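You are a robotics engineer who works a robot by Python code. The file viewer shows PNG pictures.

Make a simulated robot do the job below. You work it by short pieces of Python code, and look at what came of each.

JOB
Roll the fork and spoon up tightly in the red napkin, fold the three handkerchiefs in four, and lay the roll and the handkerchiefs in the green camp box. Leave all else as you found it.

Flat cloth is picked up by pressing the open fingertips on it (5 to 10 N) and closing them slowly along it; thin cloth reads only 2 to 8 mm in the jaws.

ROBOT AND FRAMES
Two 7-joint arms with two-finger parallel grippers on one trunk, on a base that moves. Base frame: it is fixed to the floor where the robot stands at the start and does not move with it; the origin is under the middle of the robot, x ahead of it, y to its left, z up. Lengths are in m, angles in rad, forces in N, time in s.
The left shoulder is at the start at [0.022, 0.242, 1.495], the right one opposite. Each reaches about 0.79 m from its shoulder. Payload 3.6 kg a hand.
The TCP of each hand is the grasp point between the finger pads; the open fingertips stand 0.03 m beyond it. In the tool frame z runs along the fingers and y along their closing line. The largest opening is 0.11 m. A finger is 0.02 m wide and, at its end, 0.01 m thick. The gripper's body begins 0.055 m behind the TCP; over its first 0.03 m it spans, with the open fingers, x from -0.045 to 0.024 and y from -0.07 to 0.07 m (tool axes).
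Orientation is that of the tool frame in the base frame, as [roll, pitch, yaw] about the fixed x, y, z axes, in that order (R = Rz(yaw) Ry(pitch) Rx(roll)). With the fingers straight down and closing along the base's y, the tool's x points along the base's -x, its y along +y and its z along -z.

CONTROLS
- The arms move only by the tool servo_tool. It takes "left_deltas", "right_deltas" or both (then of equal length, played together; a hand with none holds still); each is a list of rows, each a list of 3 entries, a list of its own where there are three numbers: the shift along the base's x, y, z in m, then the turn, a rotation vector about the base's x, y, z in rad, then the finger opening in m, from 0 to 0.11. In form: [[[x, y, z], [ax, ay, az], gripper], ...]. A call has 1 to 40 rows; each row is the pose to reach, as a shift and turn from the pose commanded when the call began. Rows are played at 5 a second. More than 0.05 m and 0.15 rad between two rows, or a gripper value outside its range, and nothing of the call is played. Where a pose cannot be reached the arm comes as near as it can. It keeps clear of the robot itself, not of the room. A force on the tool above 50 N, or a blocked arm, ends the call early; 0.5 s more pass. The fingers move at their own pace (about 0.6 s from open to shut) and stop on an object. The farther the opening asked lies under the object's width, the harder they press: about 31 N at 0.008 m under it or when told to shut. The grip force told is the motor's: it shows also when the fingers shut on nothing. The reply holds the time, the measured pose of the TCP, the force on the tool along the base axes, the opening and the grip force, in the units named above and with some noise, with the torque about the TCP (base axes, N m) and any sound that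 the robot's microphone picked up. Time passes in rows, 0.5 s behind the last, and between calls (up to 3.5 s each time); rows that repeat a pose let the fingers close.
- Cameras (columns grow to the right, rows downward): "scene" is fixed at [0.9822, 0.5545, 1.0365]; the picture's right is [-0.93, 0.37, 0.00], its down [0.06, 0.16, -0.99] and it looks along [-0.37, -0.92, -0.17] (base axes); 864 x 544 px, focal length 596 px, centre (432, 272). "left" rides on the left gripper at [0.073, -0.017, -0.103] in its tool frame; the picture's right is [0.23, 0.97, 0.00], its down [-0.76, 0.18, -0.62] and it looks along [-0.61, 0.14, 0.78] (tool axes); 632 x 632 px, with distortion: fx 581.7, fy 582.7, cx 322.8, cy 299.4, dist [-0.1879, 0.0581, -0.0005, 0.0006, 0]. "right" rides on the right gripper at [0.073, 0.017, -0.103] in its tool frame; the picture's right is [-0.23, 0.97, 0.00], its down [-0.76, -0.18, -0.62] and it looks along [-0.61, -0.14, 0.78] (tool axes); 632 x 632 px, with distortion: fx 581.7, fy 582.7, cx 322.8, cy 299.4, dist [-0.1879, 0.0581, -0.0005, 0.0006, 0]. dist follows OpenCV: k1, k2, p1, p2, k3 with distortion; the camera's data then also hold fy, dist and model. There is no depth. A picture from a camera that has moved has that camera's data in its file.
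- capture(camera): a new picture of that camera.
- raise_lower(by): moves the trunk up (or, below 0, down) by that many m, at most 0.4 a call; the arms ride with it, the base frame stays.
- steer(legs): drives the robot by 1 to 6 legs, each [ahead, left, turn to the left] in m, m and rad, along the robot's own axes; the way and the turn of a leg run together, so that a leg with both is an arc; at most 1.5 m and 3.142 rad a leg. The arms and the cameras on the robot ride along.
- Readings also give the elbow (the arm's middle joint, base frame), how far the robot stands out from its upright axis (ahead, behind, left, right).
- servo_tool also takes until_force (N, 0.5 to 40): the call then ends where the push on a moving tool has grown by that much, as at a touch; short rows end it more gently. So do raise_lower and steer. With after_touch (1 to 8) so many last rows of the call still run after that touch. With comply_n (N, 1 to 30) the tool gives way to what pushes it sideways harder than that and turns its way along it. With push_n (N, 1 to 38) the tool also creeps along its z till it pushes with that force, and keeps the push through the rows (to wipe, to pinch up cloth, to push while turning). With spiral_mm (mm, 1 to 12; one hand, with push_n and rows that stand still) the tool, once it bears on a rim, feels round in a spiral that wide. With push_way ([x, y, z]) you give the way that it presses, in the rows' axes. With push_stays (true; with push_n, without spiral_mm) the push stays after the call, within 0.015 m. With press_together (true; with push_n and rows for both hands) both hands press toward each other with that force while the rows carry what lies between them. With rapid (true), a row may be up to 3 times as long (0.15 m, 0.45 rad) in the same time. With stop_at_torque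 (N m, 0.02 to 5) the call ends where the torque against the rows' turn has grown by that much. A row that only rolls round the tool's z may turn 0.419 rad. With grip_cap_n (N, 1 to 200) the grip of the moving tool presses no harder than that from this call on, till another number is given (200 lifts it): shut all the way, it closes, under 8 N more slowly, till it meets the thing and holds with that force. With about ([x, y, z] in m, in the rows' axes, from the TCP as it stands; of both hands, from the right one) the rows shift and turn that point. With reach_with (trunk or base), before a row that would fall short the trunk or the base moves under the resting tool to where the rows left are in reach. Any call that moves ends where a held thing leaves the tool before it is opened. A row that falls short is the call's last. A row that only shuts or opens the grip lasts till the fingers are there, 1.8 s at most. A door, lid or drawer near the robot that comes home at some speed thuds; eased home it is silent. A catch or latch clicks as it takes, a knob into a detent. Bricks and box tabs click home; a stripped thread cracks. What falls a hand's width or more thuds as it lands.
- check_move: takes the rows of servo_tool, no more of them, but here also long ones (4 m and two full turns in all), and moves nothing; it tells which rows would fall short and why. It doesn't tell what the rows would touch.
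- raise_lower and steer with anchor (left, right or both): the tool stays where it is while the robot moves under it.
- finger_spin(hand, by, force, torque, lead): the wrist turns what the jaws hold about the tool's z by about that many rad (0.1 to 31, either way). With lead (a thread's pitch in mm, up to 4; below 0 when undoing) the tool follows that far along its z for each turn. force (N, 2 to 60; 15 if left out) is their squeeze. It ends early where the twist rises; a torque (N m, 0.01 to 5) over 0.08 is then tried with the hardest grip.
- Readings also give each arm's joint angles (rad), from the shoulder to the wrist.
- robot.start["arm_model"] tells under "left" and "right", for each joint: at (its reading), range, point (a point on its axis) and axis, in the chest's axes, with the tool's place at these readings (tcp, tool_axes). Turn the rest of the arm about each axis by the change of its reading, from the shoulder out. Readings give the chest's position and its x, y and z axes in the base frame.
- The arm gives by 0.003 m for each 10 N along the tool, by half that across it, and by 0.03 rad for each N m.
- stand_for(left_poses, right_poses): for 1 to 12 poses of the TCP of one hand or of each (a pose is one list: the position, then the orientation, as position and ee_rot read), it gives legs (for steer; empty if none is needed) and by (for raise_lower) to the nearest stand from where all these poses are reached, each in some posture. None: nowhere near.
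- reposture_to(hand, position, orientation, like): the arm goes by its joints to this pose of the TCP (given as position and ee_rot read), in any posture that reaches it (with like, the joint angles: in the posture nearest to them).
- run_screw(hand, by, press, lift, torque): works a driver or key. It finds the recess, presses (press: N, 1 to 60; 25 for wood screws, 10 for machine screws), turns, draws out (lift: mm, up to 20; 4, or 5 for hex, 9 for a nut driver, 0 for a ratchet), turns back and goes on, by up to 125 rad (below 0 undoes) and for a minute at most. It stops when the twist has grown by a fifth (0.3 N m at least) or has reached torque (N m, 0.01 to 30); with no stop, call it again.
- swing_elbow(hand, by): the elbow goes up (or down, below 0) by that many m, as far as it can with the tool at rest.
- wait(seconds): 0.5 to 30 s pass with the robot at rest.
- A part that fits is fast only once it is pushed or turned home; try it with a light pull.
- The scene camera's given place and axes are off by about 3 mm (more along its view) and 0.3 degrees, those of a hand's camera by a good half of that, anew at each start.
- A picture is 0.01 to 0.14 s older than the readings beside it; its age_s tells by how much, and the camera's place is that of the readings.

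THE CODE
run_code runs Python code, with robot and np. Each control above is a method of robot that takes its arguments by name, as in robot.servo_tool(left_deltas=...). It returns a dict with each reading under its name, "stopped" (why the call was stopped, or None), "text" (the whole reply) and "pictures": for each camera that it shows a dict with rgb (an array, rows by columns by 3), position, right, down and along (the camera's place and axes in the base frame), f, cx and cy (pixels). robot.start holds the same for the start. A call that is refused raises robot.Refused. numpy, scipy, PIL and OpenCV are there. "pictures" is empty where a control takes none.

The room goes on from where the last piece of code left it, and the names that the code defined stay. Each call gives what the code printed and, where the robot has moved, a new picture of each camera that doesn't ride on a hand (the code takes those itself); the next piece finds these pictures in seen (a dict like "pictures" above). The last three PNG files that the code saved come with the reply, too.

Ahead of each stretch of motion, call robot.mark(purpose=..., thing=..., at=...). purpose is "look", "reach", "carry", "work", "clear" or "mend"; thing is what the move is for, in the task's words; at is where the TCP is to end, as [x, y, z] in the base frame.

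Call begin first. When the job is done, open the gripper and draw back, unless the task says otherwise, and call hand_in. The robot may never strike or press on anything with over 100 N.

Request:
begin()

```text
The code runs in /workdir/runs/start0.
t: 0.0
left_position: [0.2831, -0.003, 1.035]
left_ee_rot: [3.14, 0.002, 3.138]
left_contact_force: [0.0, 0.0, 0.0]
left_torque: [0.0, 0.0, 0.0]
left_width: 0.11
left_grasp_force: 0.0
left_joint angles: [0.145, -0.049, -0.806, 1.663, 0.874, -2.251, 1.625]
left_elbow: [0.0848, 0.2061, 1.19]
right_position: [0.273, -0.4049, 0.9239]
right_ee_rot: [3.14, -0.007, -3.14]
right_contact_force: [0.0, 0.0, 0.0]
right_torque: [0.0, 0.0, 0.0]
right_width: 0.11
right_grasp_force: 0.1
right_joint angles: [-0.047, 0.815, -0.517, 1.47, 1.115, -1.276, 0.654]
right_elbow: [0.0351, -0.4591, 1.269]
trunk travel left (down, up): [-0.608, 0.155]
robot x, y, heading: [-0.0032, 0.0009, -0.004]
stands out: [0.34, 0.27, 0.3, 0.53]
chest position: [0.0024, -0.0002, 1.4948]
chest axes: [[1.0, 0.0, -0.0064], [0.0, 1.0, 0.0002], [0.0064, -0.0002, 1.0]]
at 0 s; pictures: scene
```

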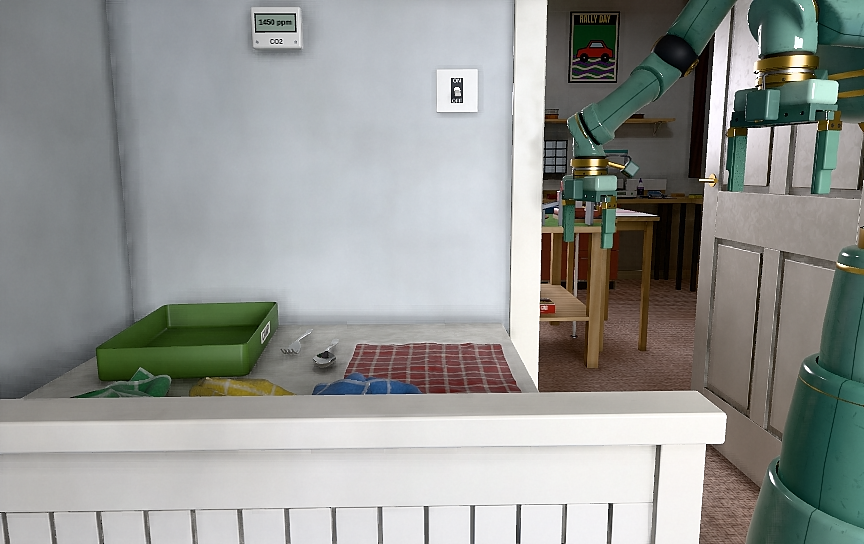

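```python
from PIL import Image
import cv2, json
print({k:(v if k not in('pictures','text') else None) for k,v in robot.start.items()})
P={}
for c in ['left','right','scene']:
    r=robot.capture(camera=c)
    p=r['pictures'][c]; P[c]=p
    print(c,{k:v for k,v in p.items() if k!='rgb'})
    im=Image.fromarray(p['rgb'])
    if c=='scene': im=im.crop((0,270,600,440)).resize((1800,510),Image.LANCZOS)
    im.save(c+'.png')
```

```text
{'stopped': None, 'text': None, 't': 0.0, 'left_position': [0.2831, -0.003, 1.035], 'left_ee_rot': [3.14, 0.002, 3.138], 'left_contact_force': [0.0, 0.0, 0.0], 'left_torque': [0.0, 0.0, 0.0], 'left_width': 0.11, 'left_grasp_force': 0.0, 'left_joint angles': [0.145, -0.049, -0.806, 1.663, 0.874, -2.251, 1.625], 'left_elbow': [0.0848, 0.2061, 1.19], 'right_position': [0.273, -0.4049, 0.9239], 'right_ee_rot': [3.14, -0.007, -3.14], 'right_contact_force': [0.0, 0.0, 0.0], 'right_torque': [0.0, 0.0, 0.0], 'right_width': 0.11, 'right_grasp_force': 0.1, 'right_joint angles': [-0.047, 0.815, -0.517, 1.47, 1.115, -1.276, 0.654], 'right_elbow': [0.0351, -0.4591, 1.269], 'trunk travel left (down, up)': [-0.608, 0.155], 'robot x, y, heading': [-0.0032, 0.0009, -0.004], 'stands out': [0.34, 0.27, 0.3, 0.53], 'chest position': [0.0024, -0.0002, 1.4948], 'chest axes': [[1.0, 0.0, -0.0064], [0.0, 1.0, 0.0002], [0.0064, -0.0002, 1.0]], 'pictures': None, 'arm_model': {'left': {'at': [0.14486, -0.04835, -0.80617, 1.66382, 0.87389, -2.25078, 1.62438], 'range': [[-1.15192, 2.96706], [-0.40143, 2.56563], [-2.56563, 2.56563], [0.03491, 2.51327], [-2.86234, 2.86234], [-2.86234, 2.86234], [-3.00197, 3.00197]], 'point': [[0.0197, 0.174, 0.0002], [0.0197, 0.242, 0.0002], [0.0332, 0.2375, -0.0923], [0.0845, 0.2059, -0.3042], [0.1517, 0.1368, -0.3118], [0.2817, -0.0029,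 -0.2675], [0.2822, -0.0028, -0.3225]], 'axis': [[0.0, -1.0, 0.0002], [0.9895, 0.0, 0.1445], [-0.1443, 0.0485, 0.9883], [-0.7189, -0.6915, -0.0711], [-0.6637, 0.7131, -0.2258], [-0.8688, 0.0489, 0.4928], [-0.0086, -0.0017, 1.0]], 'slides': [False, False, False, False, False, False, False], 'tcp': [0.2833, -0.0025, -0.4575], 'tool_axes': [[-1.0, 0.0039, -0.0086], [0.0039, 1.0, 0.0018], [0.0086, 0.0017, -1.0]]}, 'right': {'at': [-0.04782, 0.81507, -0.51714, 1.46957, 1.11544, -1.27549, 0.65502], 'range': [[-1.15192, 2.96706], [-0.40143, 2.56563], [-2.56563, 2.56563], [0.03491, 2.51327], [-2.86234, 2.86234], [-2.86234, 2.86234], [-3.00197, 3.00197]], 'point': [[0.0197, -0.1734, 0.0003], [0.0197, -0.2414, 0.0003], [0.0166, -0.3095, -0.0638], [0.0343, -0.4586, -0.2251], [0.1086, -0.4564, -0.2869], [0.2738, -0.4048, -0.3786], [0.2738, -0.4047, -0.4336]], 'axis': [[0.0, -1.0, 0.0002], [-0.9989, 0.0, 0.0476], [-0.0327, -0.7279, -0.6849], [0.524, -0.596, 0.6084], [0.8434, 0.2637, -0.4681], [0.5292, -0.6849, -0.5008], [0.0001, 0.001, -1.0]], 'slides': [False, False, False, False, False, False, False], 'tcp': [0.2738, -0.4046, -0.5686], 'tool_axes': [[-1.0, -0.0025, -0.0001], [-0.0025, 1.0, 0.001], [0.0001, 0.001, -1.0]]}}}
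left {'position': array([ 0.2105, -0.0191,  1.1378]), 'right': array([-0.2236,  0.9747,  0.0023]), 'down': array([0.7614, 0.1732, 0.6247]), 'along': array([ 0.6086,  0.1414, -0.7808]), 'f': 581.7, 'cx': 322.8, 'cy': 299.4, 'fy': 582.7, 'dist': array([-0.1879,  0.0581, -0.0005,  0.0006,  0.    ]), 'model': 'radial', 'age_s': 0.031}
right {'position': array([ 0.2022, -0.3898,  1.0269]), 'right': array([2.245e-01, 9.745e-01, 3.000e-04]), 'down': array([ 0.7665, -0.1768,  0.6175]), 'along': array([ 0.6018, -0.1384, -0.7866]), 'f': 581.7, 'cx': 322.8, 'cy': 299.4, 'fy': 582.7, 'dist': array([-0.1879,  0.0581, -0.0005,  0.0006,  0.    ]), 'model': 'radial', 'age_s': 0.018}
scene {'position': array([0.9822, 0.5545, 1.0365]), 'right': array([-0.9284,  0.3715,  0.    ]), 'down': array([ 0.0626,  0.1565, -0.9857]), 'along': array([-0.3662, -0.9151, -0.1685]), 'f': 595.8, 'cx': 432.0, 'cy': 272.0, 'age_s': 0.027}
at 0 s; pictures: left.png, right.png, scene.png
```

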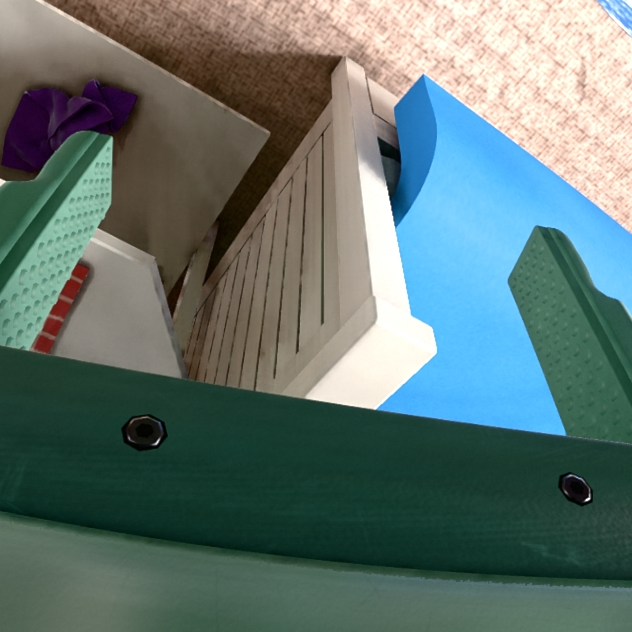

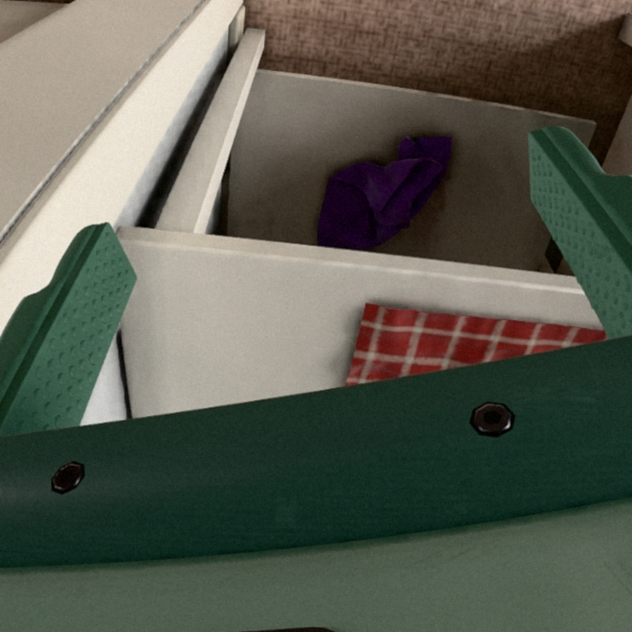

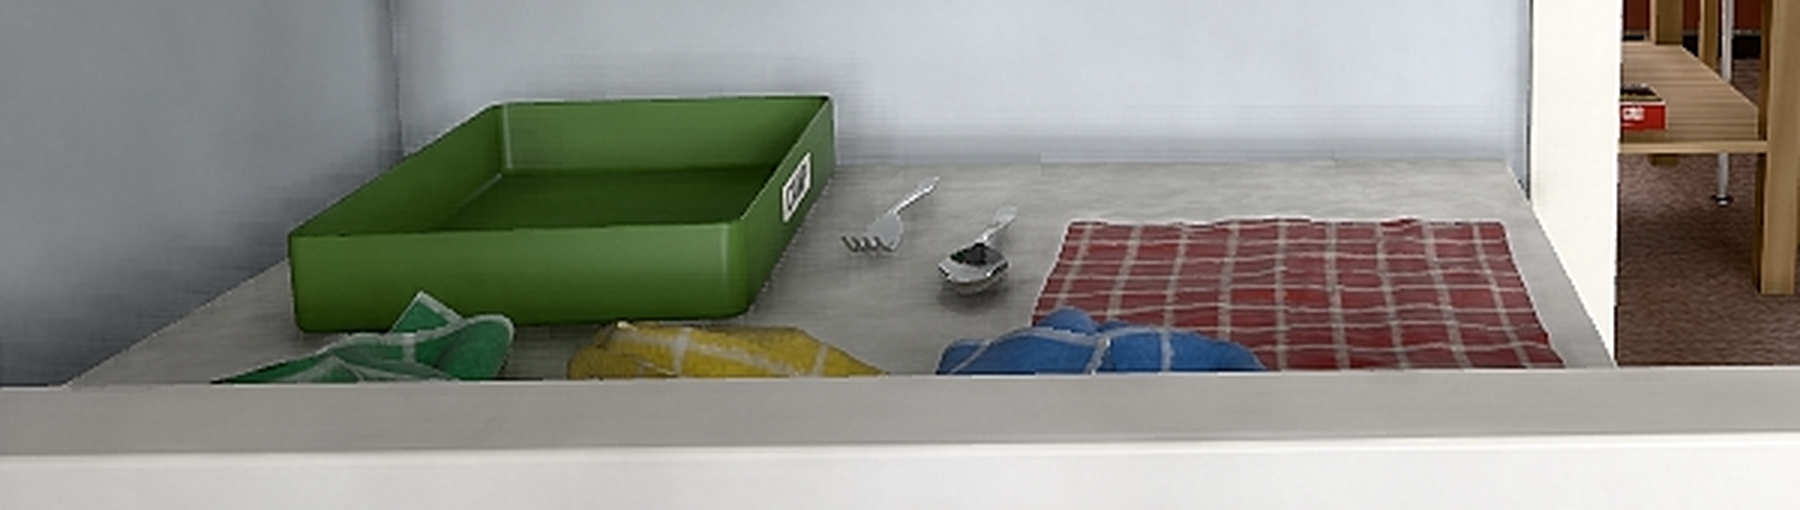

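```python
def ray(p,u,v):
    if 'dist' in p:
        K=np.array([[p['f'],0,p['cx']],[0,p['fy'],p['cy']],[0,0,1]])
        xy=cv2.undistortPointsIter(np.array([[[u,v]]],float),K,np.array(p['dist'],float),None,None,(3,50,1e-9))[0,0]
    else: xy=[(u-p['cx'])/p['f'],(v-p['cy'])/p['f']]
    d=np.array(p['along'])+xy[0]*np.array(p['right'])+xy[1]*np.array(p['down'])
    return np.array(p['position']),d/np.linalg.norm(d)
def onz(p,u,v,z):
    o,d=ray(p,u,v); return o+d*(z-o[2])/d[2]
def tri(*obs):
    A=np.zeros((3,3));b=np.zeros(3);R=[]
    for p,u,v in obs:
        o,d=ray(p,u,v);M=np.eye(3)-np.outer(d,d);A+=M;b+=M@o;R.append((o,M))
    x=np.linalg.solve(A,b); return x.round(4),[round(float(np.linalg.norm(M@(x-o))),4) for o,M in R]
def proj(p,X):
    X=np.atleast_2d(X)-np.array(p['position'])
    z=X@p['along'];x=X@p['right']/z;y=X@p['down']/z
    if 'dist' in p:
        k1,k2,p1,p2,_=p['dist'];r2=x*x+y*y;s=1+k1*r2+k2*r2*r2
        x,y=x*s+2*p1*x*y+p2*(r2+2*x*x),y*s+p1*(r2+2*y*y)+2*p2*x*y
    return np.stack([p['cx']+p['f']*x,p['cy']+p.get('fy',p['f'])*y],-1)
S,L,R=P['scene'],P['left'],P['right']
print('napkin corner',tri((S,501,344),(R,366,304)))
print('table corner',tri((S,502,324),(R,120,230)))
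print('table corner L',tri((R,585,280),(L,155,258)))
print('napkin near-left', tri((L,90,265),(R,610,330)))
print('rail end top', tri((S,726,414),(L,432,328)), tri((S,697,391),(L,373,297)), tri((S,726,414),(L,373,297)))
for z in (0.69,0.70,0.72,0.74):
    print(z,[onz(S,*q,z).round(3)[:2] for q in [(501,344),(356,344),(502,324),(98,380),(247,374),(277,326)]], onz(L,90,265,z).round(3), onz(L,155,258,z).round(3))
```

```text
napkin corner (array([ 0.4533, -0.4161,  0.7104]), [0.0016, 0.0016])
table corner (array([ 0.3656, -0.5673,  0.7019]), [0.0024, 0.0024])
table corner L (array([ 0.7209, -0.1497,  0.433 ]), [0.0142, 0.0142])
napkin near-left (array([ 0.6271, -0.1926,  0.6109]), [0.0033, 0.0033])
rail end top (array([0.4904, 0.1343, 0.7916]), [0.0013, 0.0013]) (array([0.4706, 0.0782, 0.7928]), [0.0025, 0.0025]) (array([0.4682, 0.0946, 0.7791]), [0.0147, 0.0147])
0.69 [array([ 0.421, -0.473]), array([ 0.693, -0.582]), array([ 0.343, -0.613]), array([ 1.147, -0.538]), array([ 0.913, -0.477]), array([ 0.822, -0.786])] [ 0.568 -0.168  0.69 ] [ 0.546 -0.104  0.69 ]
0.7 [array([ 0.437, -0.444]), array([ 0.701, -0.549]), array([ 0.361, -0.58 ]), array([ 1.143, -0.507]), array([ 0.915, -0.447]), array([ 0.827, -0.747])] [ 0.56  -0.164  0.7  ] [ 0.538 -0.102  0.7  ]
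0.72 [array([ 0.469, -0.384]), array([ 0.718, -0.484]), array([ 0.398, -0.512]), array([ 1.133, -0.444]), array([ 0.919, -0.387]), array([ 0.836, -0.67 ])] [ 0.544 -0.158  0.72 ] [ 0.523 -0.099  0.72 ]
0.74 [array([ 0.502, -0.325]), array([ 0.735, -0.418]), array([ 0.435, -0.445]), array([ 1.124, -0.381]), array([ 0.923, -0.328]), array([ 0.845, -0.593])] [ 0.528 -0.151  0.74 ] [ 0.509 -0.095  0.74 ]
at 0 s; pictures: none, as the robot has not moved
```

```python
print('edge R', [onz(R,*q,0.71).round(3) for q in [(122,238),(350,257),(575,288),(132,418),(366,304),(600,329),(346,386)]])
print('edge L', [onz(L,*q,0.71).round(3) for q in [(155,262),(184,373),(95,236),(90,265),(52,350)]])
print('S', [onz(S,*q,0.71).round(3) for q in [(501,344),(356,344),(521,391),(502,324),(538,391),(22,398),(97,355)]])
print('rail',[onz(L,*q,0.792).round(3) for q in [(345,56),(373,297),(432,328),(364,65)]],[onz(S,*q,0.792).round(3) for q in [(0,399),(697,391),(0,421),(726,414)]])
```

```text
edge R [array([ 0.365, -0.562,  0.71 ]), array([ 0.414, -0.42 ,  0.71 ]), array([ 0.475, -0.27 ,  0.71 ]), array([ 0.533, -0.633,  0.71 ]), array([ 0.455, -0.417,  0.71 ]), array([ 0.519, -0.248,  0.71 ]), array([ 0.533, -0.447,  0.71 ])]
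edge L [array([ 0.535, -0.1  ,  0.71 ]), array([ 0.674, -0.063,  0.71 ]), array([ 0.519, -0.156,  0.71 ]), array([ 0.552, -0.161,  0.71 ]), array([ 0.675, -0.206,  0.71 ])]
S [array([ 0.453, -0.414,  0.71 ]), array([ 0.71 , -0.517,  0.71 ]), array([ 0.542, -0.186,  0.71 ]), array([ 0.38 , -0.546,  0.71 ]), array([ 0.519, -0.176,  0.71 ]), array([ 1.23 , -0.431,  0.71 ]), array([ 1.158, -0.622,  0.71 ])]
rail [array([0.3  , 0.015, 0.792]), array([0.469, 0.08 , 0.792]), array([0.489, 0.135, 0.792]), array([0.302, 0.028, 0.792])] [array([ 1.189, -0.189,  0.792]), array([0.469, 0.074, 0.792]), array([ 1.172, -0.12 ,  0.792]), array([0.492, 0.134, 0.792])]
at 0 s; pictures: none, as the robot has not moved
```

```python
Image.fromarray(L['rgb']).crop((0,0,450,420)).resize((1350,1260),Image.LANCZOS).rotate(180).save('a.png')
Image.fromarray(S['rgb']).resize((1728,1088),Image.LANCZOS).save('b.png')
```

```text
at 0 s; pictures: a.png, b.png
```

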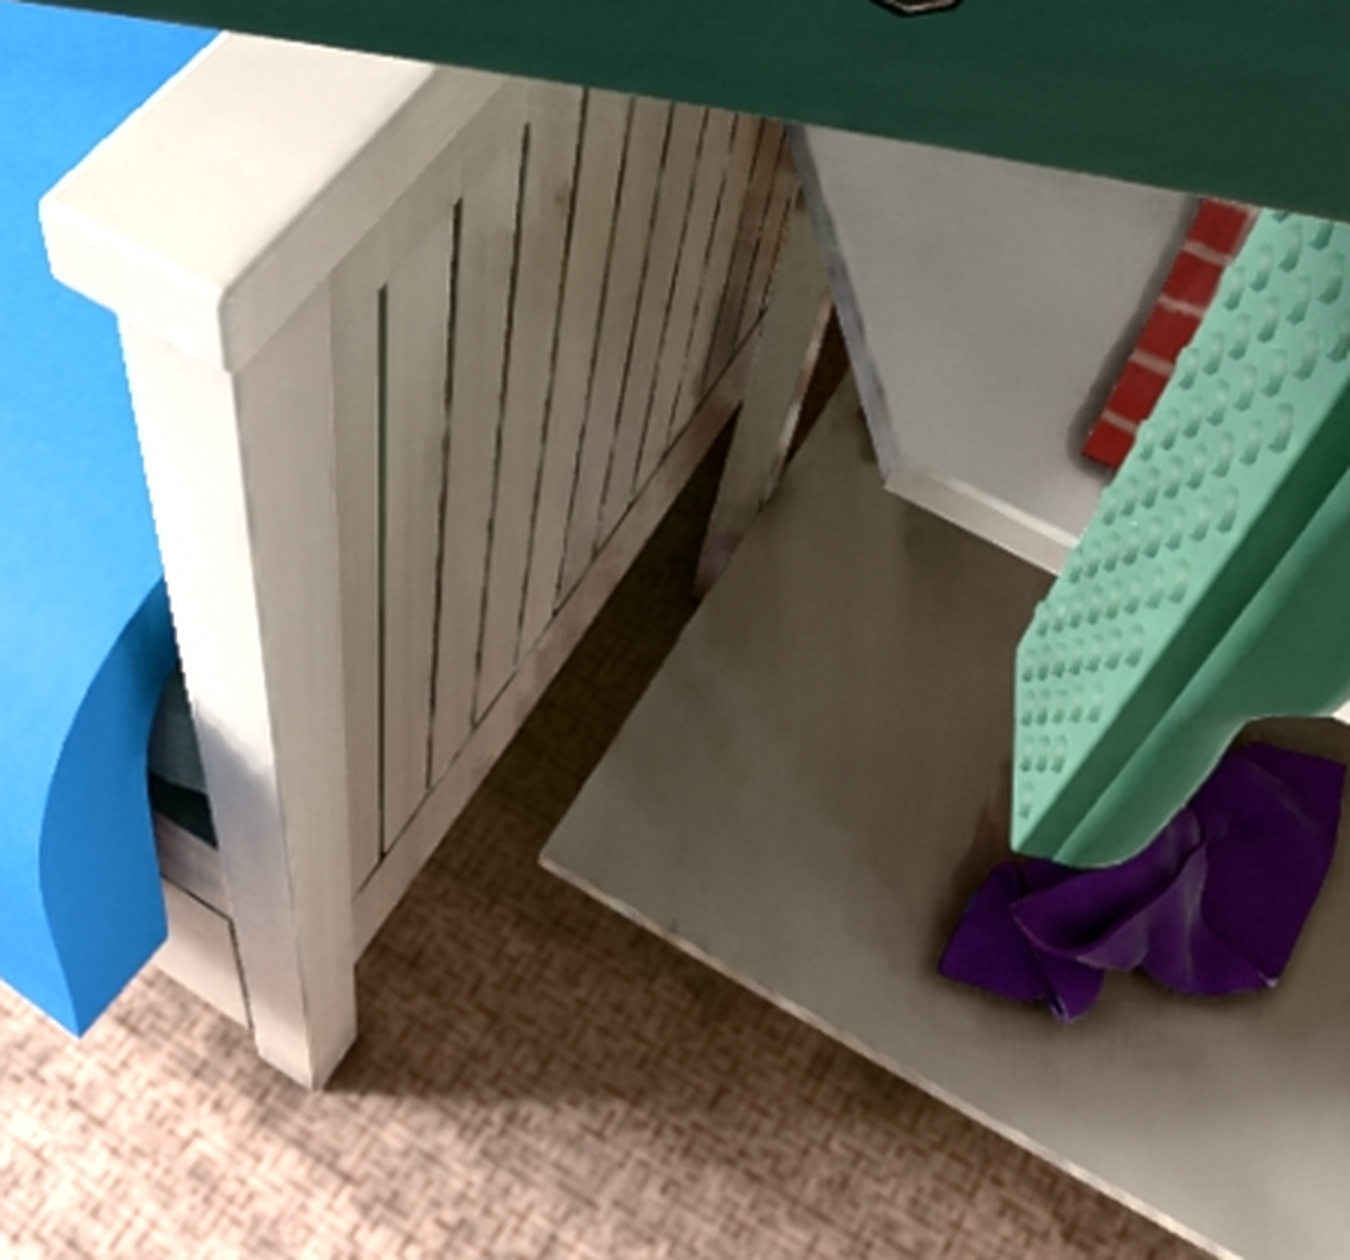

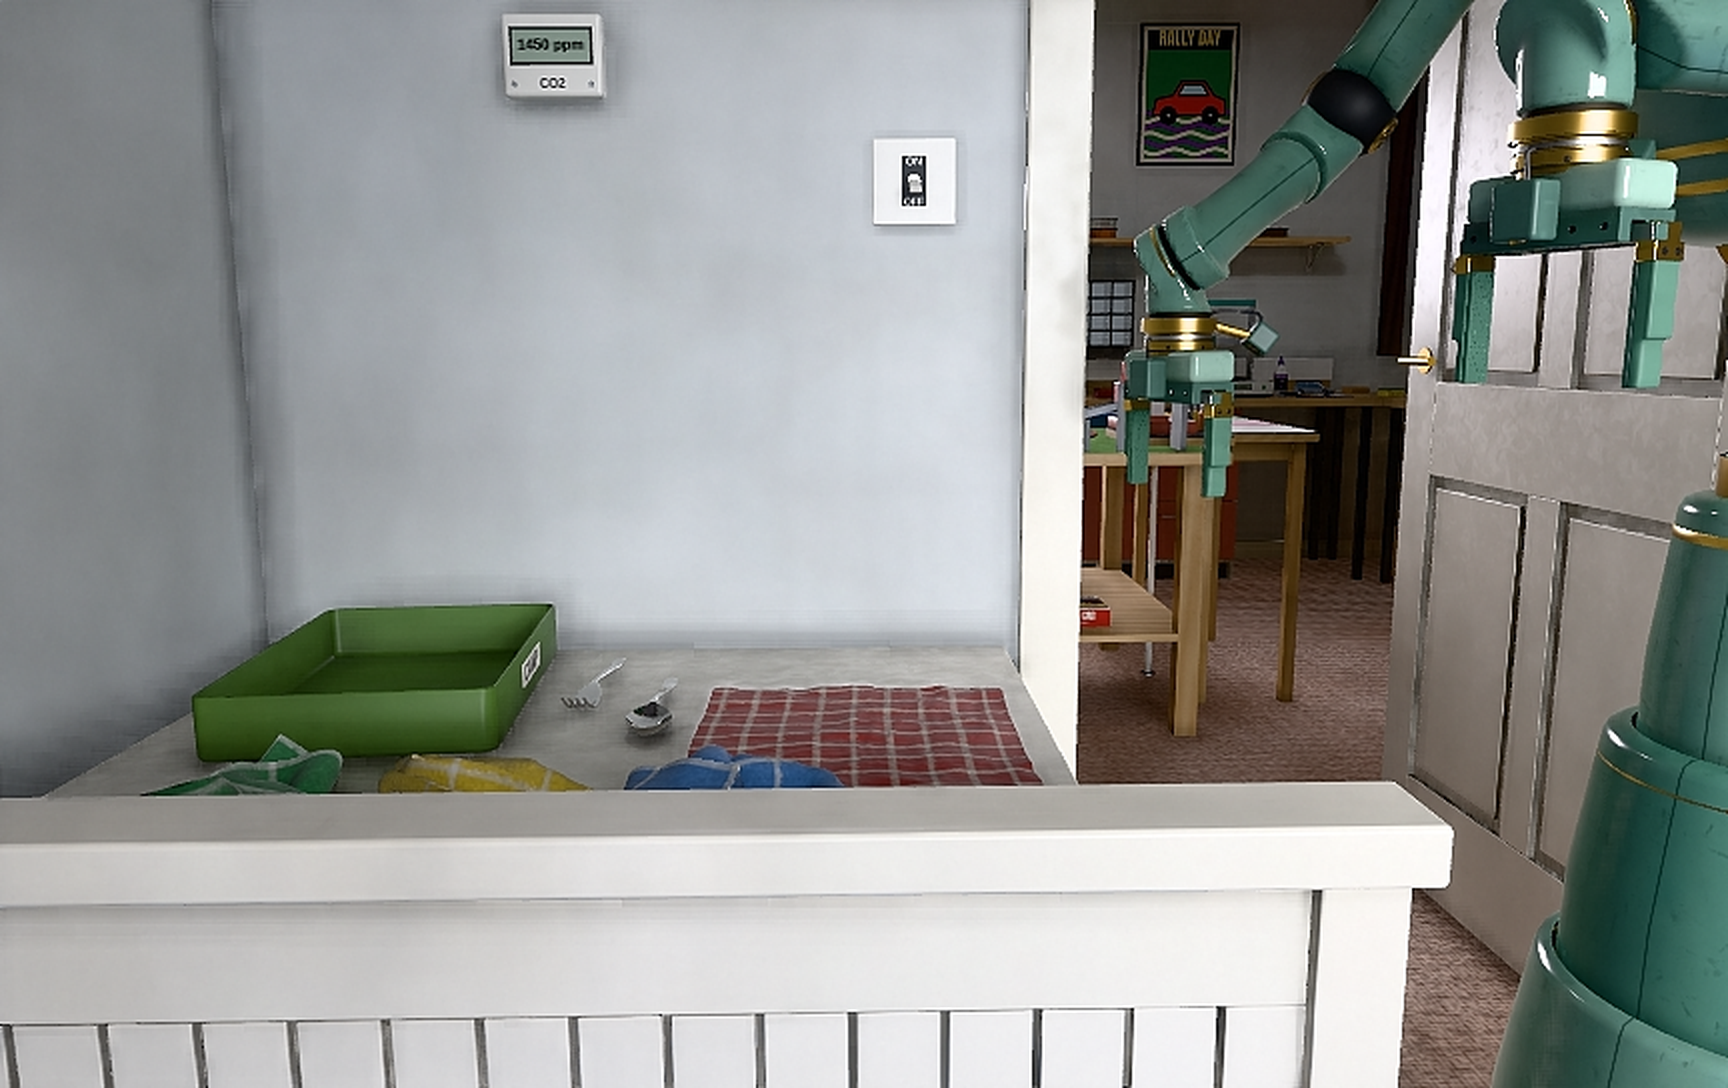

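```python
from scipy.spatial.transform import Rotation as Rot
TH=np.radians(-20.5)
U=np.array([np.cos(TH),np.sin(TH),0]);V=np.array([-np.sin(TH),np.cos(TH),0]);Z=np.array([0,0,1.])
T=np.stack([U,V,Z],1)
def tb(x): return (np.array(x)@T).round(3)
def bs(x): return T@np.array(x,float)
print('shelf corner',tri((L,270,131),(R,594,122)), tb(tri((L,270,131),(R,594,122))[0]))
print('purple',tri((L,137,95),(R,452,137)))
zs=tri((L,270,131),(R,594,122))[0][2]
print('shelf right',tb(onz(R,258,70,zs)))
print('floor: frame',tb(onz(R,243,8,0)),'leg',tb(onz(R,265,31,0)),tb(onz(R,247,29,0)),'post',tb(onz(L,345,56,0)),tb(onz(L,364,67,0)),tb(onz(L,332,75,0)))
print('blanket', tb(onz(L,424,74,0.3)),tb(onz(L,632,232,0.55)))
for nm,q in dict(nap=[(501,344),(356,344),(521,391)],table=[(502,324),(538,391),(22,398),(97,355)],box=[(98,380),(247,374),(277,326)],fork=[(290,353),(312,331)],spoon=[(323,366),(337,341)]).items():
    print(nm,[tb(onz(S,*a,0.71)) for a in q])
for z in (0.75,0.76,0.77): print('boxtop',z,[tb(onz(S,*a,z)) for a in [(96,348),(246,343),(277,302),(165,304)]])
def down_rot(yaw):  # fingers down, camera behind; yaw = heading of tool -x
    return Rot.from_euler('z',yaw)*Rot.from_matrix(np.diag([-1,1,-1.]))
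def pose(p,R_): return list(map(float,p))+list(map(float,R_.as_euler('xyz')))
for u,v in [(0.6,-0.1),(0.85,-0.1),(0.95,-0.1),(1.05,-0.1),(1.15,-0.1),(1.15,0.13)]:
    ps=pose(bs([u,v,0.75]),down_rot(TH))
    for h in ('left','right'):
        try:
            r=robot.stand_for(**{h+'_poses':[ps]}); print(u,v,h,r['text'])
        except Exception as e: print(e)
```

```text
shelf corner (array([ 0.6375, -0.0183,  0.1128]), [0.0035, 0.0035]) [0.604 0.206 0.113]
purple (array([ 0.6107, -0.2654,  0.129 ]), [0.0033, 0.0033])
shelf right [ 0.599 -0.36   0.113]
floor: frame [ 0.53  -0.402  0.   ] leg [ 0.564 -0.362  0.   ] [ 0.564 -0.393  0.   ] post [0.439 0.265 0.   ] [0.436 0.308 0.   ] [0.484 0.265 0.   ]
blanket [0.334 0.319 0.3  ] [0.294 0.58  0.55 ]
nap [array([ 0.569, -0.229,  0.71 ]), array([ 0.846, -0.235,  0.71 ]), array([0.573, 0.016, 0.71 ])]
table [array([ 0.547, -0.378,  0.71 ]), array([0.547, 0.017, 0.71 ]), array([1.303, 0.027, 0.71 ]), array([ 1.302, -0.177,  0.71 ])]
box [array([ 1.232, -0.047,  0.71 ]), array([ 1.005, -0.07 ,  0.71 ]), array([ 1.027, -0.373,  0.71 ])]
fork [array([ 0.959, -0.181,  0.71 ]), array([ 0.946, -0.331,  0.71 ])]
spoon [array([ 0.888, -0.107,  0.71 ]), array([ 0.884, -0.257,  0.71 ])]
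boxtop 0.75 [array([ 1.253, -0.088,  0.75 ]), array([ 1.016, -0.111,  0.75 ]), array([ 1.038, -0.428,  0.75 ]), array([ 1.277, -0.413,  0.75 ])]
boxtop 0.76 [array([ 1.235, -0.055,  0.76 ]), array([ 1.006, -0.077,  0.76 ]), array([ 1.027, -0.382,  0.76 ]), array([ 1.257, -0.369,  0.76 ])]
boxtop 0.77 [array([ 1.216, -0.021,  0.77 ]), array([ 0.996, -0.043,  0.77 ]), array([ 1.016, -0.337,  0.77 ]), array([ 1.238, -0.324,  0.77 ])]
0.6 -0.1 left legs: [[0.15, -0.15, 0.0]]
by: -0.5
0.6 -0.1 right legs: []
by: -0.4
0.85 -0.1 left legs: [[0.15, -0.15, 0.0], [0.0, 0.0, -0.524]]
by: -0.6
0.85 -0.1 right legs: [[0.15, -0.075, 0.0]]
by: -0.5
0.95 -0.1 left legs: [[0.15, -0.15, 0.0], [0.0, 0.0, -1.047]]
by: -0.6
0.95 -0.1 right legs: [[0.225, -0.15, 0.0]]
by: -0.5
1.05 -0.1 left legs: [[0.3, -0.15, 0.0], [0.0, 0.0, -1.047]]
by: -0.5
1.05 -0.1 right legs: [[0.3, -0.15, 0.0], [0.0, 0.0, 0.262]]
by: -0.5
1.15 -0.1 left legs: [[0.3, -0.15, 0.0], [0.0, 0.0, -1.571]]
by: -0.5
1.15 -0.1 right legs: [[0.3, -0.15, 0.0], [0.0, 0.0, 0.524]]
by: -0.5
1.15 0.13 left legs: [[0.3, -0.15, 0.0], [0.0, 0.0, -1.047]]
by: -0.5
1.15 0.13 right legs: [[0.3, -0.15, 0.0], [0.0, 0.0, 1.047]]
by: -0.5
at 0 s; pictures: scene
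```

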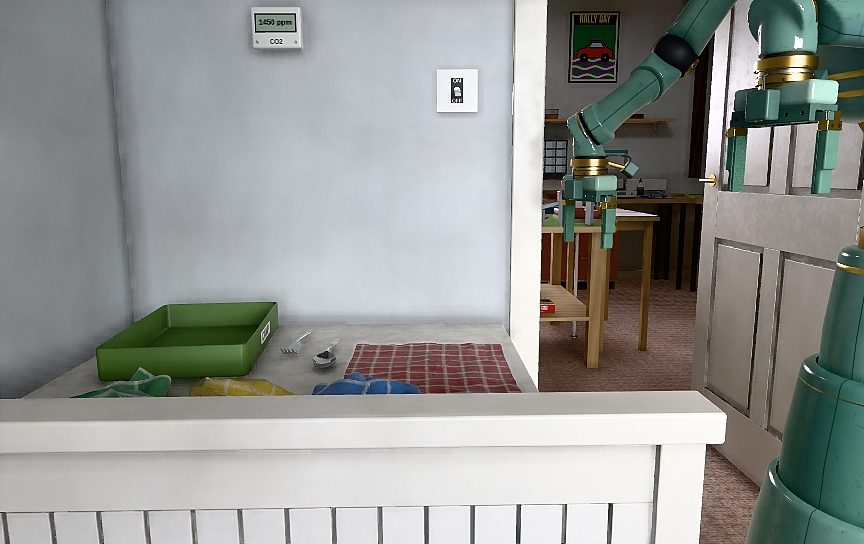

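```python
import time
for u,v in [(1.25,-0.1),(1.4,-0.1),(1.0,0.8),(1.3,0.8),(-1.0,0.0),(-1.4,0.0),(0.0,1.3)]:
    ps=pose(bs([u,v,0.9]),down_rot(TH))
    for h in ('left',):
        try:
            r=robot.stand_for(**{h+'_poses':[ps]}); print(u,v,h,r['text'].replace('\n',' '))
        except Exception as e: print(e)
r=robot.check_move(left_deltas=[[[0.2,0,0],[0,0,0],0.11],[[0.5,0,0],[0,0,0],0.11]])
print(r['text']); print(r.keys())
```

```text
1.25 -0.1 left legs: None by: None
1.4 -0.1 left legs: None by: None
1.0 0.8 left legs: None by: None
1.3 0.8 left legs: None by: None
-1.0 0.0 left legs: [[-0.6, 0.15, 0.0]] by: -0.1
-1.4 0.0 left legs: [[-0.975, 0.225, 0.0]] by: -0.1
0.0 1.3 left legs: [[0.225, 0.6, 0.0]] by: -0.2
left hand would fall short: row 2 (row 2: the arm is stretched; short by 0.28 m and 0.0 rad; no clear posture reaches the last pose from here; it does with the base 0.3 m ahead and 0.0 to the left and the trunk moved by -0.15; with reach_with the robot looks for a place from which the rows are in reach)
dict_keys(['stopped', 'text', 'left hand would fall short', 'pictures'])
at 0 s; pictures: scene
```

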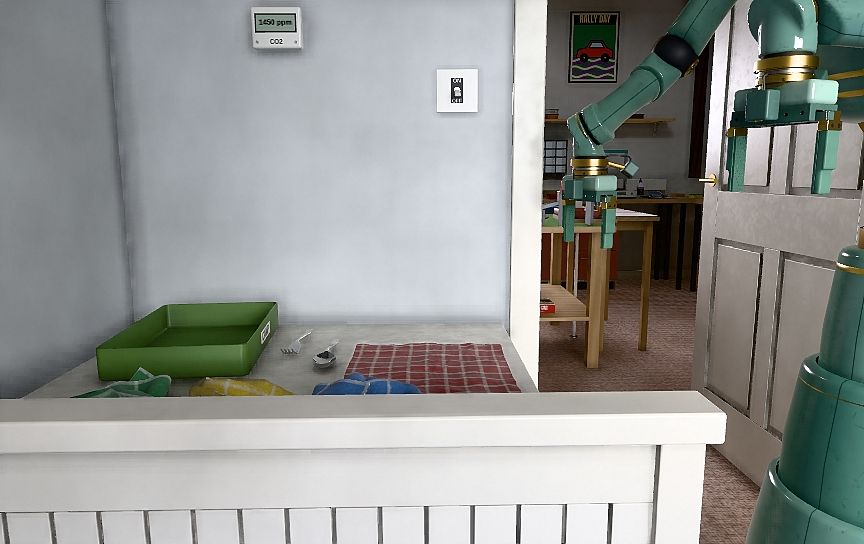

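```python
def onv(p,a,b,v):
    o,d=ray(p,a,b); t=(v-o@V)/(d@V); return tb(o+t*d)
for v in (-0.38,-0.40,-0.42): print(v,[onv(S,*q,v) for q in [(511,335),(538,335),(516,5),(547,5),(457,90),(277,28),(133,320)]])
print('door',[tb(onz(S,*q,0)) for q in [(693,436),(757,487)]])
print('R frame',[onv(R,*q,-0.40) for q in [(200,0),(100,118),(0,245),(60,0),(0,42),(120,228),(240,8)]])
AM=robot.start['arm_model']
def fk(h,q,full=False):
    m=AM[h];Rm=np.eye(3);t=np.zeros(3);pts=[];axs=[]
    for i in range(7):
        a=np.array(m['axis'][i]);a=a/np.linalg.norm(a);p=np.array(m['point'][i])
        pts.append(Rm@p+t);axs.append(Rm@a)
        Ri=Rot.from_rotvec(a*(q[i]-m['at'][i])).as_matrix()
        t=t+Rm@(p-Ri@p);Rm=Rm@Ri
    tcp=Rm@np.array(m['tcp'])+t;Rt=Rm@np.array(m['tool_axes']).T
    return (tcp,Rt,np.array(pts),np.array(axs)) if full else (tcp,Rt)
for h in AM:
    tcp,Rt,pts,axs=fk(h,AM[h]['at'],True); print(h,np.linalg.norm(np.diff(np.vstack([pts,tcp]),axis=0),axis=1).round(3), np.linalg.norm(pts[3]-pts[1]),np.linalg.norm(pts[5]-pts[3]))
    print([round(float(np.degrees(np.arccos(axs[i]@axs[i+1])))) for i in range(6)])
    for q in ([0]*7,): 
        tcp,Rt,pts,axs=fk(h,q,True); print(pts.round(3),axs.round(2),tcp.round(3))
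```

```text
-0.38 [array([ 0.526, -0.38 ,  0.685]), array([ 0.468, -0.38 ,  0.685]), array([ 0.532, -0.38 ,  1.358]), array([ 0.47 , -0.38 ,  1.358]), array([ 0.647, -0.38 ,  1.196]), array([ 1.003, -0.38 ,  1.312]), array([ 1.332, -0.38 ,  0.723])]
-0.4 [array([ 0.523, -0.4  ,  0.679]), array([ 0.464, -0.4  ,  0.679]), array([ 0.528, -0.4  ,  1.363]), array([ 0.466, -0.4  ,  1.363]), array([ 0.646, -0.4  ,  1.198]), array([ 1.007, -0.4  ,  1.317]), array([ 1.342, -0.4  ,  0.718])]
-0.42 [array([ 0.52 , -0.42 ,  0.674]), array([ 0.459, -0.42 ,  0.673]), array([ 0.525, -0.42 ,  1.368]), array([ 0.462, -0.42 ,  1.368]), array([ 0.644, -0.42 ,  1.201]), array([ 1.011, -0.42 ,  1.321]), array([ 1.352, -0.42 ,  0.713])]
door [array([-0.357, -1.326,  0.   ]), array([-0.394, -0.94 ,  0.   ])]
R frame [array([ 0.442, -0.4  ,  0.425]), array([ 0.45 , -0.4  ,  0.729]), array([ 0.452, -0.4  ,  0.853]), array([ 0.38 , -0.4  ,  0.771]), array([ 0.383, -0.4  ,  0.827]), array([ 0.533, -0.4  ,  0.708]), array([ 0.518, -0.4  ,  0.063])]
left [0.068 0.094 0.22  0.097 0.196 0.055 0.135] 0.3133075326256935 0.2895378559014347
[90, 90, 90, 90, 60, 60]
[[ 0.02   0.174  0.   ]
 [ 0.02   0.242  0.   ]
 [ 0.02   0.242 -0.093]
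 [ 0.049  0.242 -0.312]
 [ 0.02   0.242 -0.404]
 [ 0.02   0.242 -0.6  ]
 [ 0.02   0.242 -0.655]] [[ 0.   -1.    0.  ]
 [ 1.   -0.    0.  ]
 [-0.    0.    1.  ]
 [ 0.   -1.    0.  ]
 [-0.    0.    1.  ]
 [ 0.   -0.87  0.5 ]
 [-0.    0.    1.  ]] [ 0.02   0.242 -0.79 ]
right [0.068 0.094 0.22  0.097 0.196 0.055 0.135] 0.3133594740868704 0.289511554173577
[90, 90, 90, 90, 60, 60]
[[ 0.02  -0.173  0.   ]
 [ 0.02  -0.241  0.   ]
 [ 0.02  -0.241 -0.093]
 [ 0.049 -0.241 -0.312]
 [ 0.02  -0.241 -0.404]
 [ 0.02  -0.242 -0.6  ]
 [ 0.02  -0.242 -0.655]] [[ 0.   -1.    0.  ]
 [-1.   -0.   -0.  ]
 [ 0.   -0.   -1.  ]
 [ 0.   -1.    0.  ]
 [ 0.   -0.   -1.  ]
 [ 0.   -0.87 -0.5 ]
 [ 0.   -0.   -1.  ]] [ 0.02  -0.242 -0.79 ]
at 0 s; pictures: none, as the robot has not moved
```

```python
st=dict(robot.start)
LOG=[]
def upd(r):
    for k,v in r.items():
        if k!='pictures': st[k]=v
    LOG.append({k:v for k,v in r.items() if k!='pictures'})
    return r
RT=Rot.from_euler('z',TH)
def ori(yaw=0,tilt=0,az=0):
    """table frame, degrees. yaw 0: camera on near side, closing along v. tilt: fingers point toward azimuth az"""
    a=np.radians(az); ax=np.array([np.sin(a),-np.cos(a),0])
    return Rot.from_rotvec(ax*np.radians(tilt))*down_rot(np.radians(yaw))
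def cur(h):
    return np.array(st[h+'_position'])@T, RT.inv()*Rot.from_euler('xyz',st[h+'_ee_rot'])
GR={'left':0.11,'right':0.11}
def show(r=None):
    if r is not None and r.get('stopped'): print('STOPPED:',r['stopped'])
    if r is not None:
        for ln in r['text'].split('\n'):
            if any(w in ln for w in('sound','short','heard','micro')): print('  >>',ln)
    for h in('left','right'):
        p,Rr=cur(h);M=Rr.as_matrix()
        print(h[0],p.round(4),'z',M[:,2].round(2),'x',M[:,0].round(2),'w',st[h+'_width'],'g',st[h+'_grasp_force'],'F',tb(st[h+'_contact_force']).round(1),'elb',tb(st[h+'_elbow']),'q',np.round(st[h+'_joint angles'],2))
    x,y,hd=st['robot x, y, heading'];print('t',st['t'],'base',tb([x,y,0])[:2],round(np.degrees(hd-TH),1),'chest',tb(st['chest position']),'cx',tb(st['chest axes'][0]))
from scipy.spatial.transform import Slerp
from scipy.interpolate import PchipInterpolator
def plan(ways,v=0.04,w=0.13,ease=True,start=None):
    """ways: {hand:[(pos,Rot,grip[,min rows]),...]} same count per hand; returns {hand:[(pos,Rot,grip)]} rows"""
    K={}
    for h,W in ways.items():
        p,Rr=(start or {}).get(h) or cur(h);g=GR[h];k=[(p,Rr,g)]
        for x in W:
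            p=p if x[0] is None else np.array(x[0],float);Rr=Rr if x[1] is None else x[1];g=g if x[2] is None else x[2];k.append((p,Rr,g))
        K[h]=k
    m=len(next(iter(ways.values())));ns=[]
    for i in range(m):
        n=1
        for h,k in K.items():
            n=max(n,np.linalg.norm(k[i+1][0]-k[i][0])/v,(k[i+1][1]*k[i][1].inv()).magnitude()/w,ways[h][i][3] if len(ways[h][i])>3 else 0)
        ns.append(int(np.ceil(n-1e-6)))
    while True:
        ts=np.r_[0,np.cumsum(ns)];out={};bad=set()
        for h,k in K.items():
            t=np.arange(0,ts[-1]+1);Pp=np.array([a[0] for a in k])
            pp=PchipInterpolator(ts,Pp)(t) if (ease and m>1) else np.stack([np.interp(t,ts,Pp[:,j]) for j in range(3)],1)
            rr=Slerp(ts,Rot.concatenate([a[1] for a in k]))(t);gg=np.interp(t,ts,[a[2] for a in k])
            for j in range(1,len(t)):
                if np.linalg.norm(pp[j]-pp[j-1])>min(0.049,v*1.5): bad.add(int(np.searchsorted(ts,j))-1)
            out[h]=[(pp[j],rr[j],float(gg[j])) for j in range(1,len(t))]
        if not bad: return out
        for b in bad: ns[b]+=1
def deltas(rows,base=None):
    kw={}
    for h,R_ in rows.items():
        p0,R0=(base or {}).get(h) or cur(h)
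        kw[h+'_deltas']=[[bs(p-p0).tolist(),bs((r*R0.inv()).as_rotvec()).tolist(),float(np.clip(g,0,0.11))] for p,r,g in R_]
    return kw
def chk(rows):
    n=len(next(iter(rows.values())))
    print(n,'rows:',robot.check_move(**deltas({h:x[:40] for h,x in rows.items()}))['text'])
def play(rows,quiet=False,base=None,**kw):
    n=len(next(iter(rows.values())))
    for i in range(0,n,40):
        part={h:x[i:i+40] for h,x in rows.items()}
        r=upd(robot.servo_tool(**deltas(part,base if i==0 else None),**kw))
        for h in rows: GR[h]=part[h][-1][2]
        if r['stopped']: break
    if not quiet: show(r)
    return r
def mark(purpose,thing,at): robot.mark(purpose=purpose,thing=thing,at=[round(float(x),3) for x in bs(at)])
PICS={}
def cap(c,name=None,save=True):
    p=robot.capture(camera=c)['pictures'][c]
    PICS[name or c]=p
    if save: Image.fromarray(p['rgb']).save((name or c)+'.png')
    return p
def ont(p,a,b,z=0.71): return (onz(p,a,b,z)@T).round(4)
def plan_view(p,z=0.712,u=(0.5,1.35),v=(-0.45,0.3),res=0.001,name=None,grid=0.05):
    us=np.arange(u[1],u[0],-res);vs=np.arange(v[1],v[0],-res)
    UU,VV=np.meshgrid(us,vs,indexing='ij');X=np.stack([UU,VV,np.full_like(UU,z)],-1).reshape(-1,3)@T.T
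    px=proj(p,X).astype(np.float32);D=X-p['position'];c=(D@p['along'])/np.linalg.norm(D,axis=1);px[c<0.72]=-10
    px=px.reshape(*UU.shape,2);im=cv2.remap(np.ascontiguousarray(p['rgb']),px[...,0],px[...,1],cv2.INTER_CUBIC)
    if grid:
        ov=im.copy()
        for a in np.arange(np.ceil(u[0]/grid)*grid,u[1],grid):
            y=int(round((u[1]-a)/res));cv2.line(ov,(0,y),(im.shape[1],y),(0,255,255),1)
        for a in np.arange(np.ceil(v[0]/grid)*grid,v[1],grid):
            x=int(round((v[1]-a)/res));cv2.line(ov,(x,0),(x,im.shape[0]),(0,255,255),1)
        im=cv2.addWeighted(im,0.8,ov,0.2,0)
        for a in np.arange(np.ceil(u[0]/grid)*grid,u[1],grid): cv2.putText(im,'%.2f'%a,(2,int((u[1]-a)/res)-2),0,0.42,(255,255,0),1,cv2.LINE_AA)
        for a in np.arange(np.ceil(v[0]/grid)*grid,v[1],grid): cv2.putText(im,'%.2f'%a,(int((v[1]-a)/res)+1,12),0,0.4,(255,255,0),1,cv2.LINE_AA)
    if name: Image.fromarray(im).save(name+'.png')
    return im
show()
def o0(p): return np.array(p)@T
R0_=RT.inv()*down_rot(0)
rows=plan({'left':[(o0([0.36,0.13,1.07]),R0_,0.11)],'right':[(o0([0.36,-0.16,1.05]),R0_,0.11)]})
chk(rows)
```

```text
l [0.2662 0.0963 1.035 ] z [ 0.  0. -1.] x [-0.94 -0.35 -0.  ] w 0.11 g 0.0 F [0. 0. 0.] elb [0.007 0.223 1.19 ] q [ 0.14 -0.05 -0.81  1.66  0.87 -2.25  1.62]
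r [ 0.3975 -0.2837  0.9239] z [-0.01 -0.   -1.  ] x [-0.94 -0.35  0.01] w 0.11 g 0.1 F [0. 0. 0.] elb [ 0.194 -0.418  1.269] q [-0.05  0.82 -0.52  1.47  1.12 -1.28  0.65]
t 0.0 base [-0.003 -0.   ] 20.3 chest [2.000e-03 1.000e-03 1.495e+00] cx [ 0.937  0.35  -0.006]
8 rows: every row is in reach
at 0 s; pictures: scene
```

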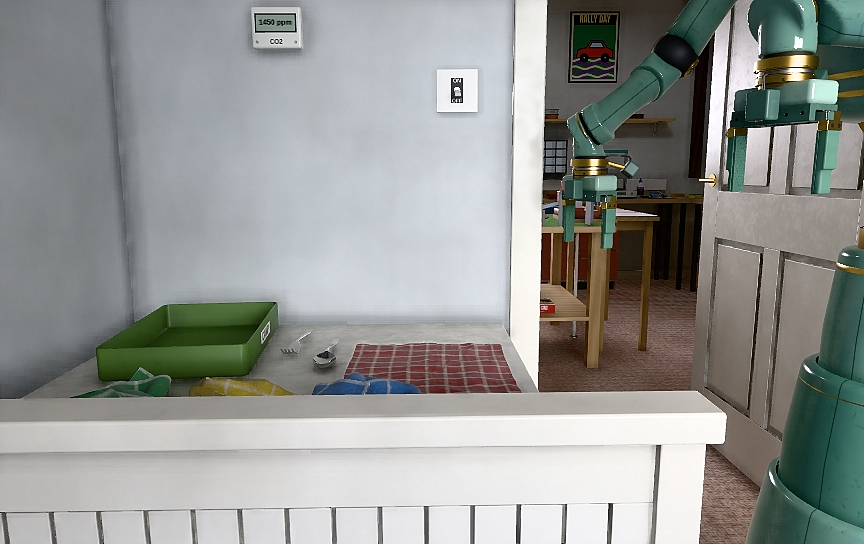

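```python
mark('reach','fork and spoon',o0([0.36,-0.16,1.05]))
r=play(rows)
print(st['stands out'])
cap('left','l1');cap('right','r1')
```

```text
l [0.2917 0.2478 1.0704] z [ 0.  0. -1.] x [-0.94 -0.35 -0.  ] w 0.11 g 0.0 F [ 0.2 -0.2 -0.1] elb [0.013 0.293 1.196] q [ 0.22  0.14 -0.5   1.77  1.16 -2.43  1.47]
r [ 0.3926 -0.0238  1.0506] z [ 0.01 -0.   -1.  ] x [-0.94 -0.35 -0.  ] w 0.11 g 0.0 F [-0.1 -0.1  0.2] elb [ 0.251 -0.275  1.223] q [ 0.34  0.4  -0.74  1.75  1.25 -2.13  1.49]
t 2.2 base [-0.003 -0.   ] 20.3 chest [ 0.002 -0.     1.494] cx [ 0.937  0.35  -0.006]
[0.41, 0.27, 0.33, 0.42]
at 2 s; pictures: scene, l1.png, r1.png
```

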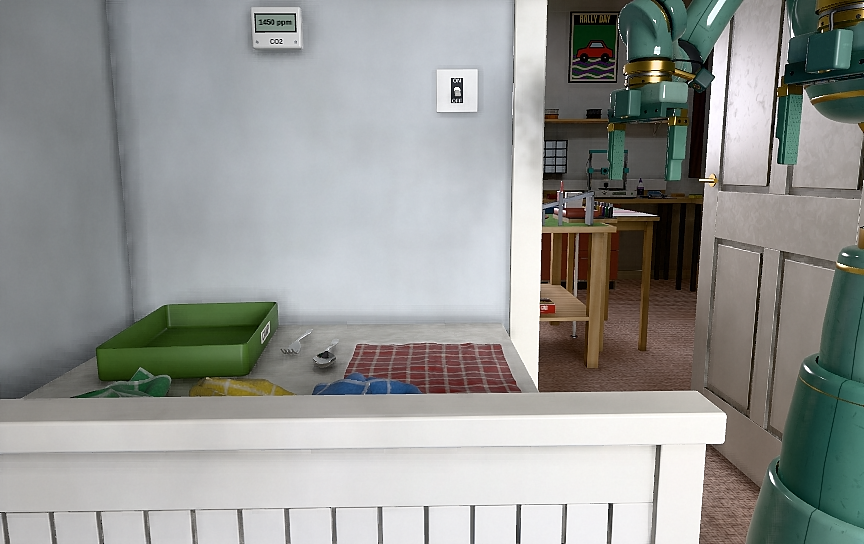

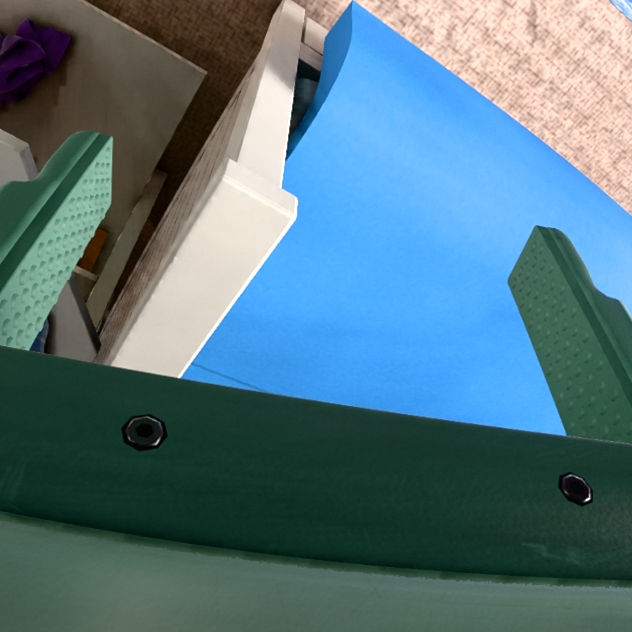

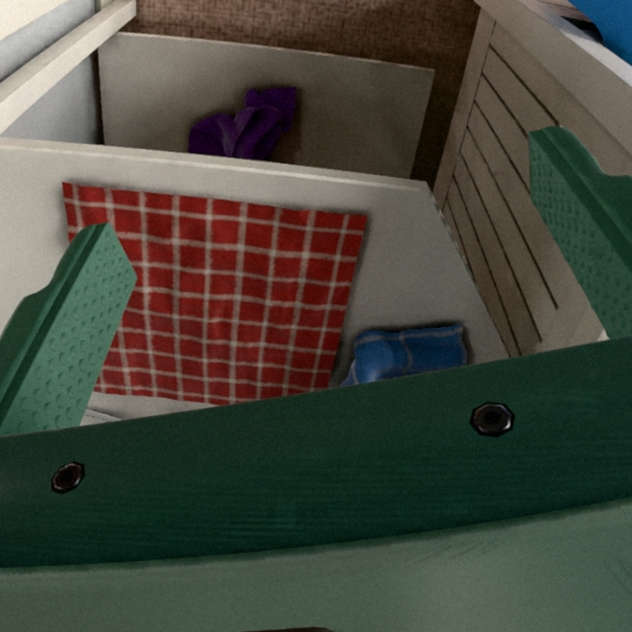

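```python
mark('reach','fork and spoon',[0.70,-0.05,1.05])
r=upd(robot.steer(legs=[[0.285,-0.132,0.0]]));show(r)
cap('left','l2');cap('right','r2')
_=plan_view(PICS['r2'],name='pv')
```

```text
l [0.6107 0.2175 1.0704] z [ 0.  0. -1.] x [-0.94 -0.34 -0.  ] w 0.11 g 0.1 F [0.2 0.2 0. ] elb [0.333 0.265 1.196] q [ 0.22  0.13 -0.5   1.77  1.16 -2.43  1.47]
r [ 0.7087 -0.0553  1.0506] z [ 0.01 -0.   -1.  ] x [-0.94 -0.34 -0.  ] w 0.11 g 0.0 F [-0.1 -0.1  0.5] elb [ 0.566 -0.306  1.223] q [ 0.34  0.4  -0.74  1.75  1.25 -2.13  1.49]
t 5.9 base [ 0.317 -0.027] 20.0 chest [ 0.318 -0.027  1.494] cx [ 0.94   0.34  -0.006]
at 6 s; pictures: scene, l2.png, r2.png, pv.png
```

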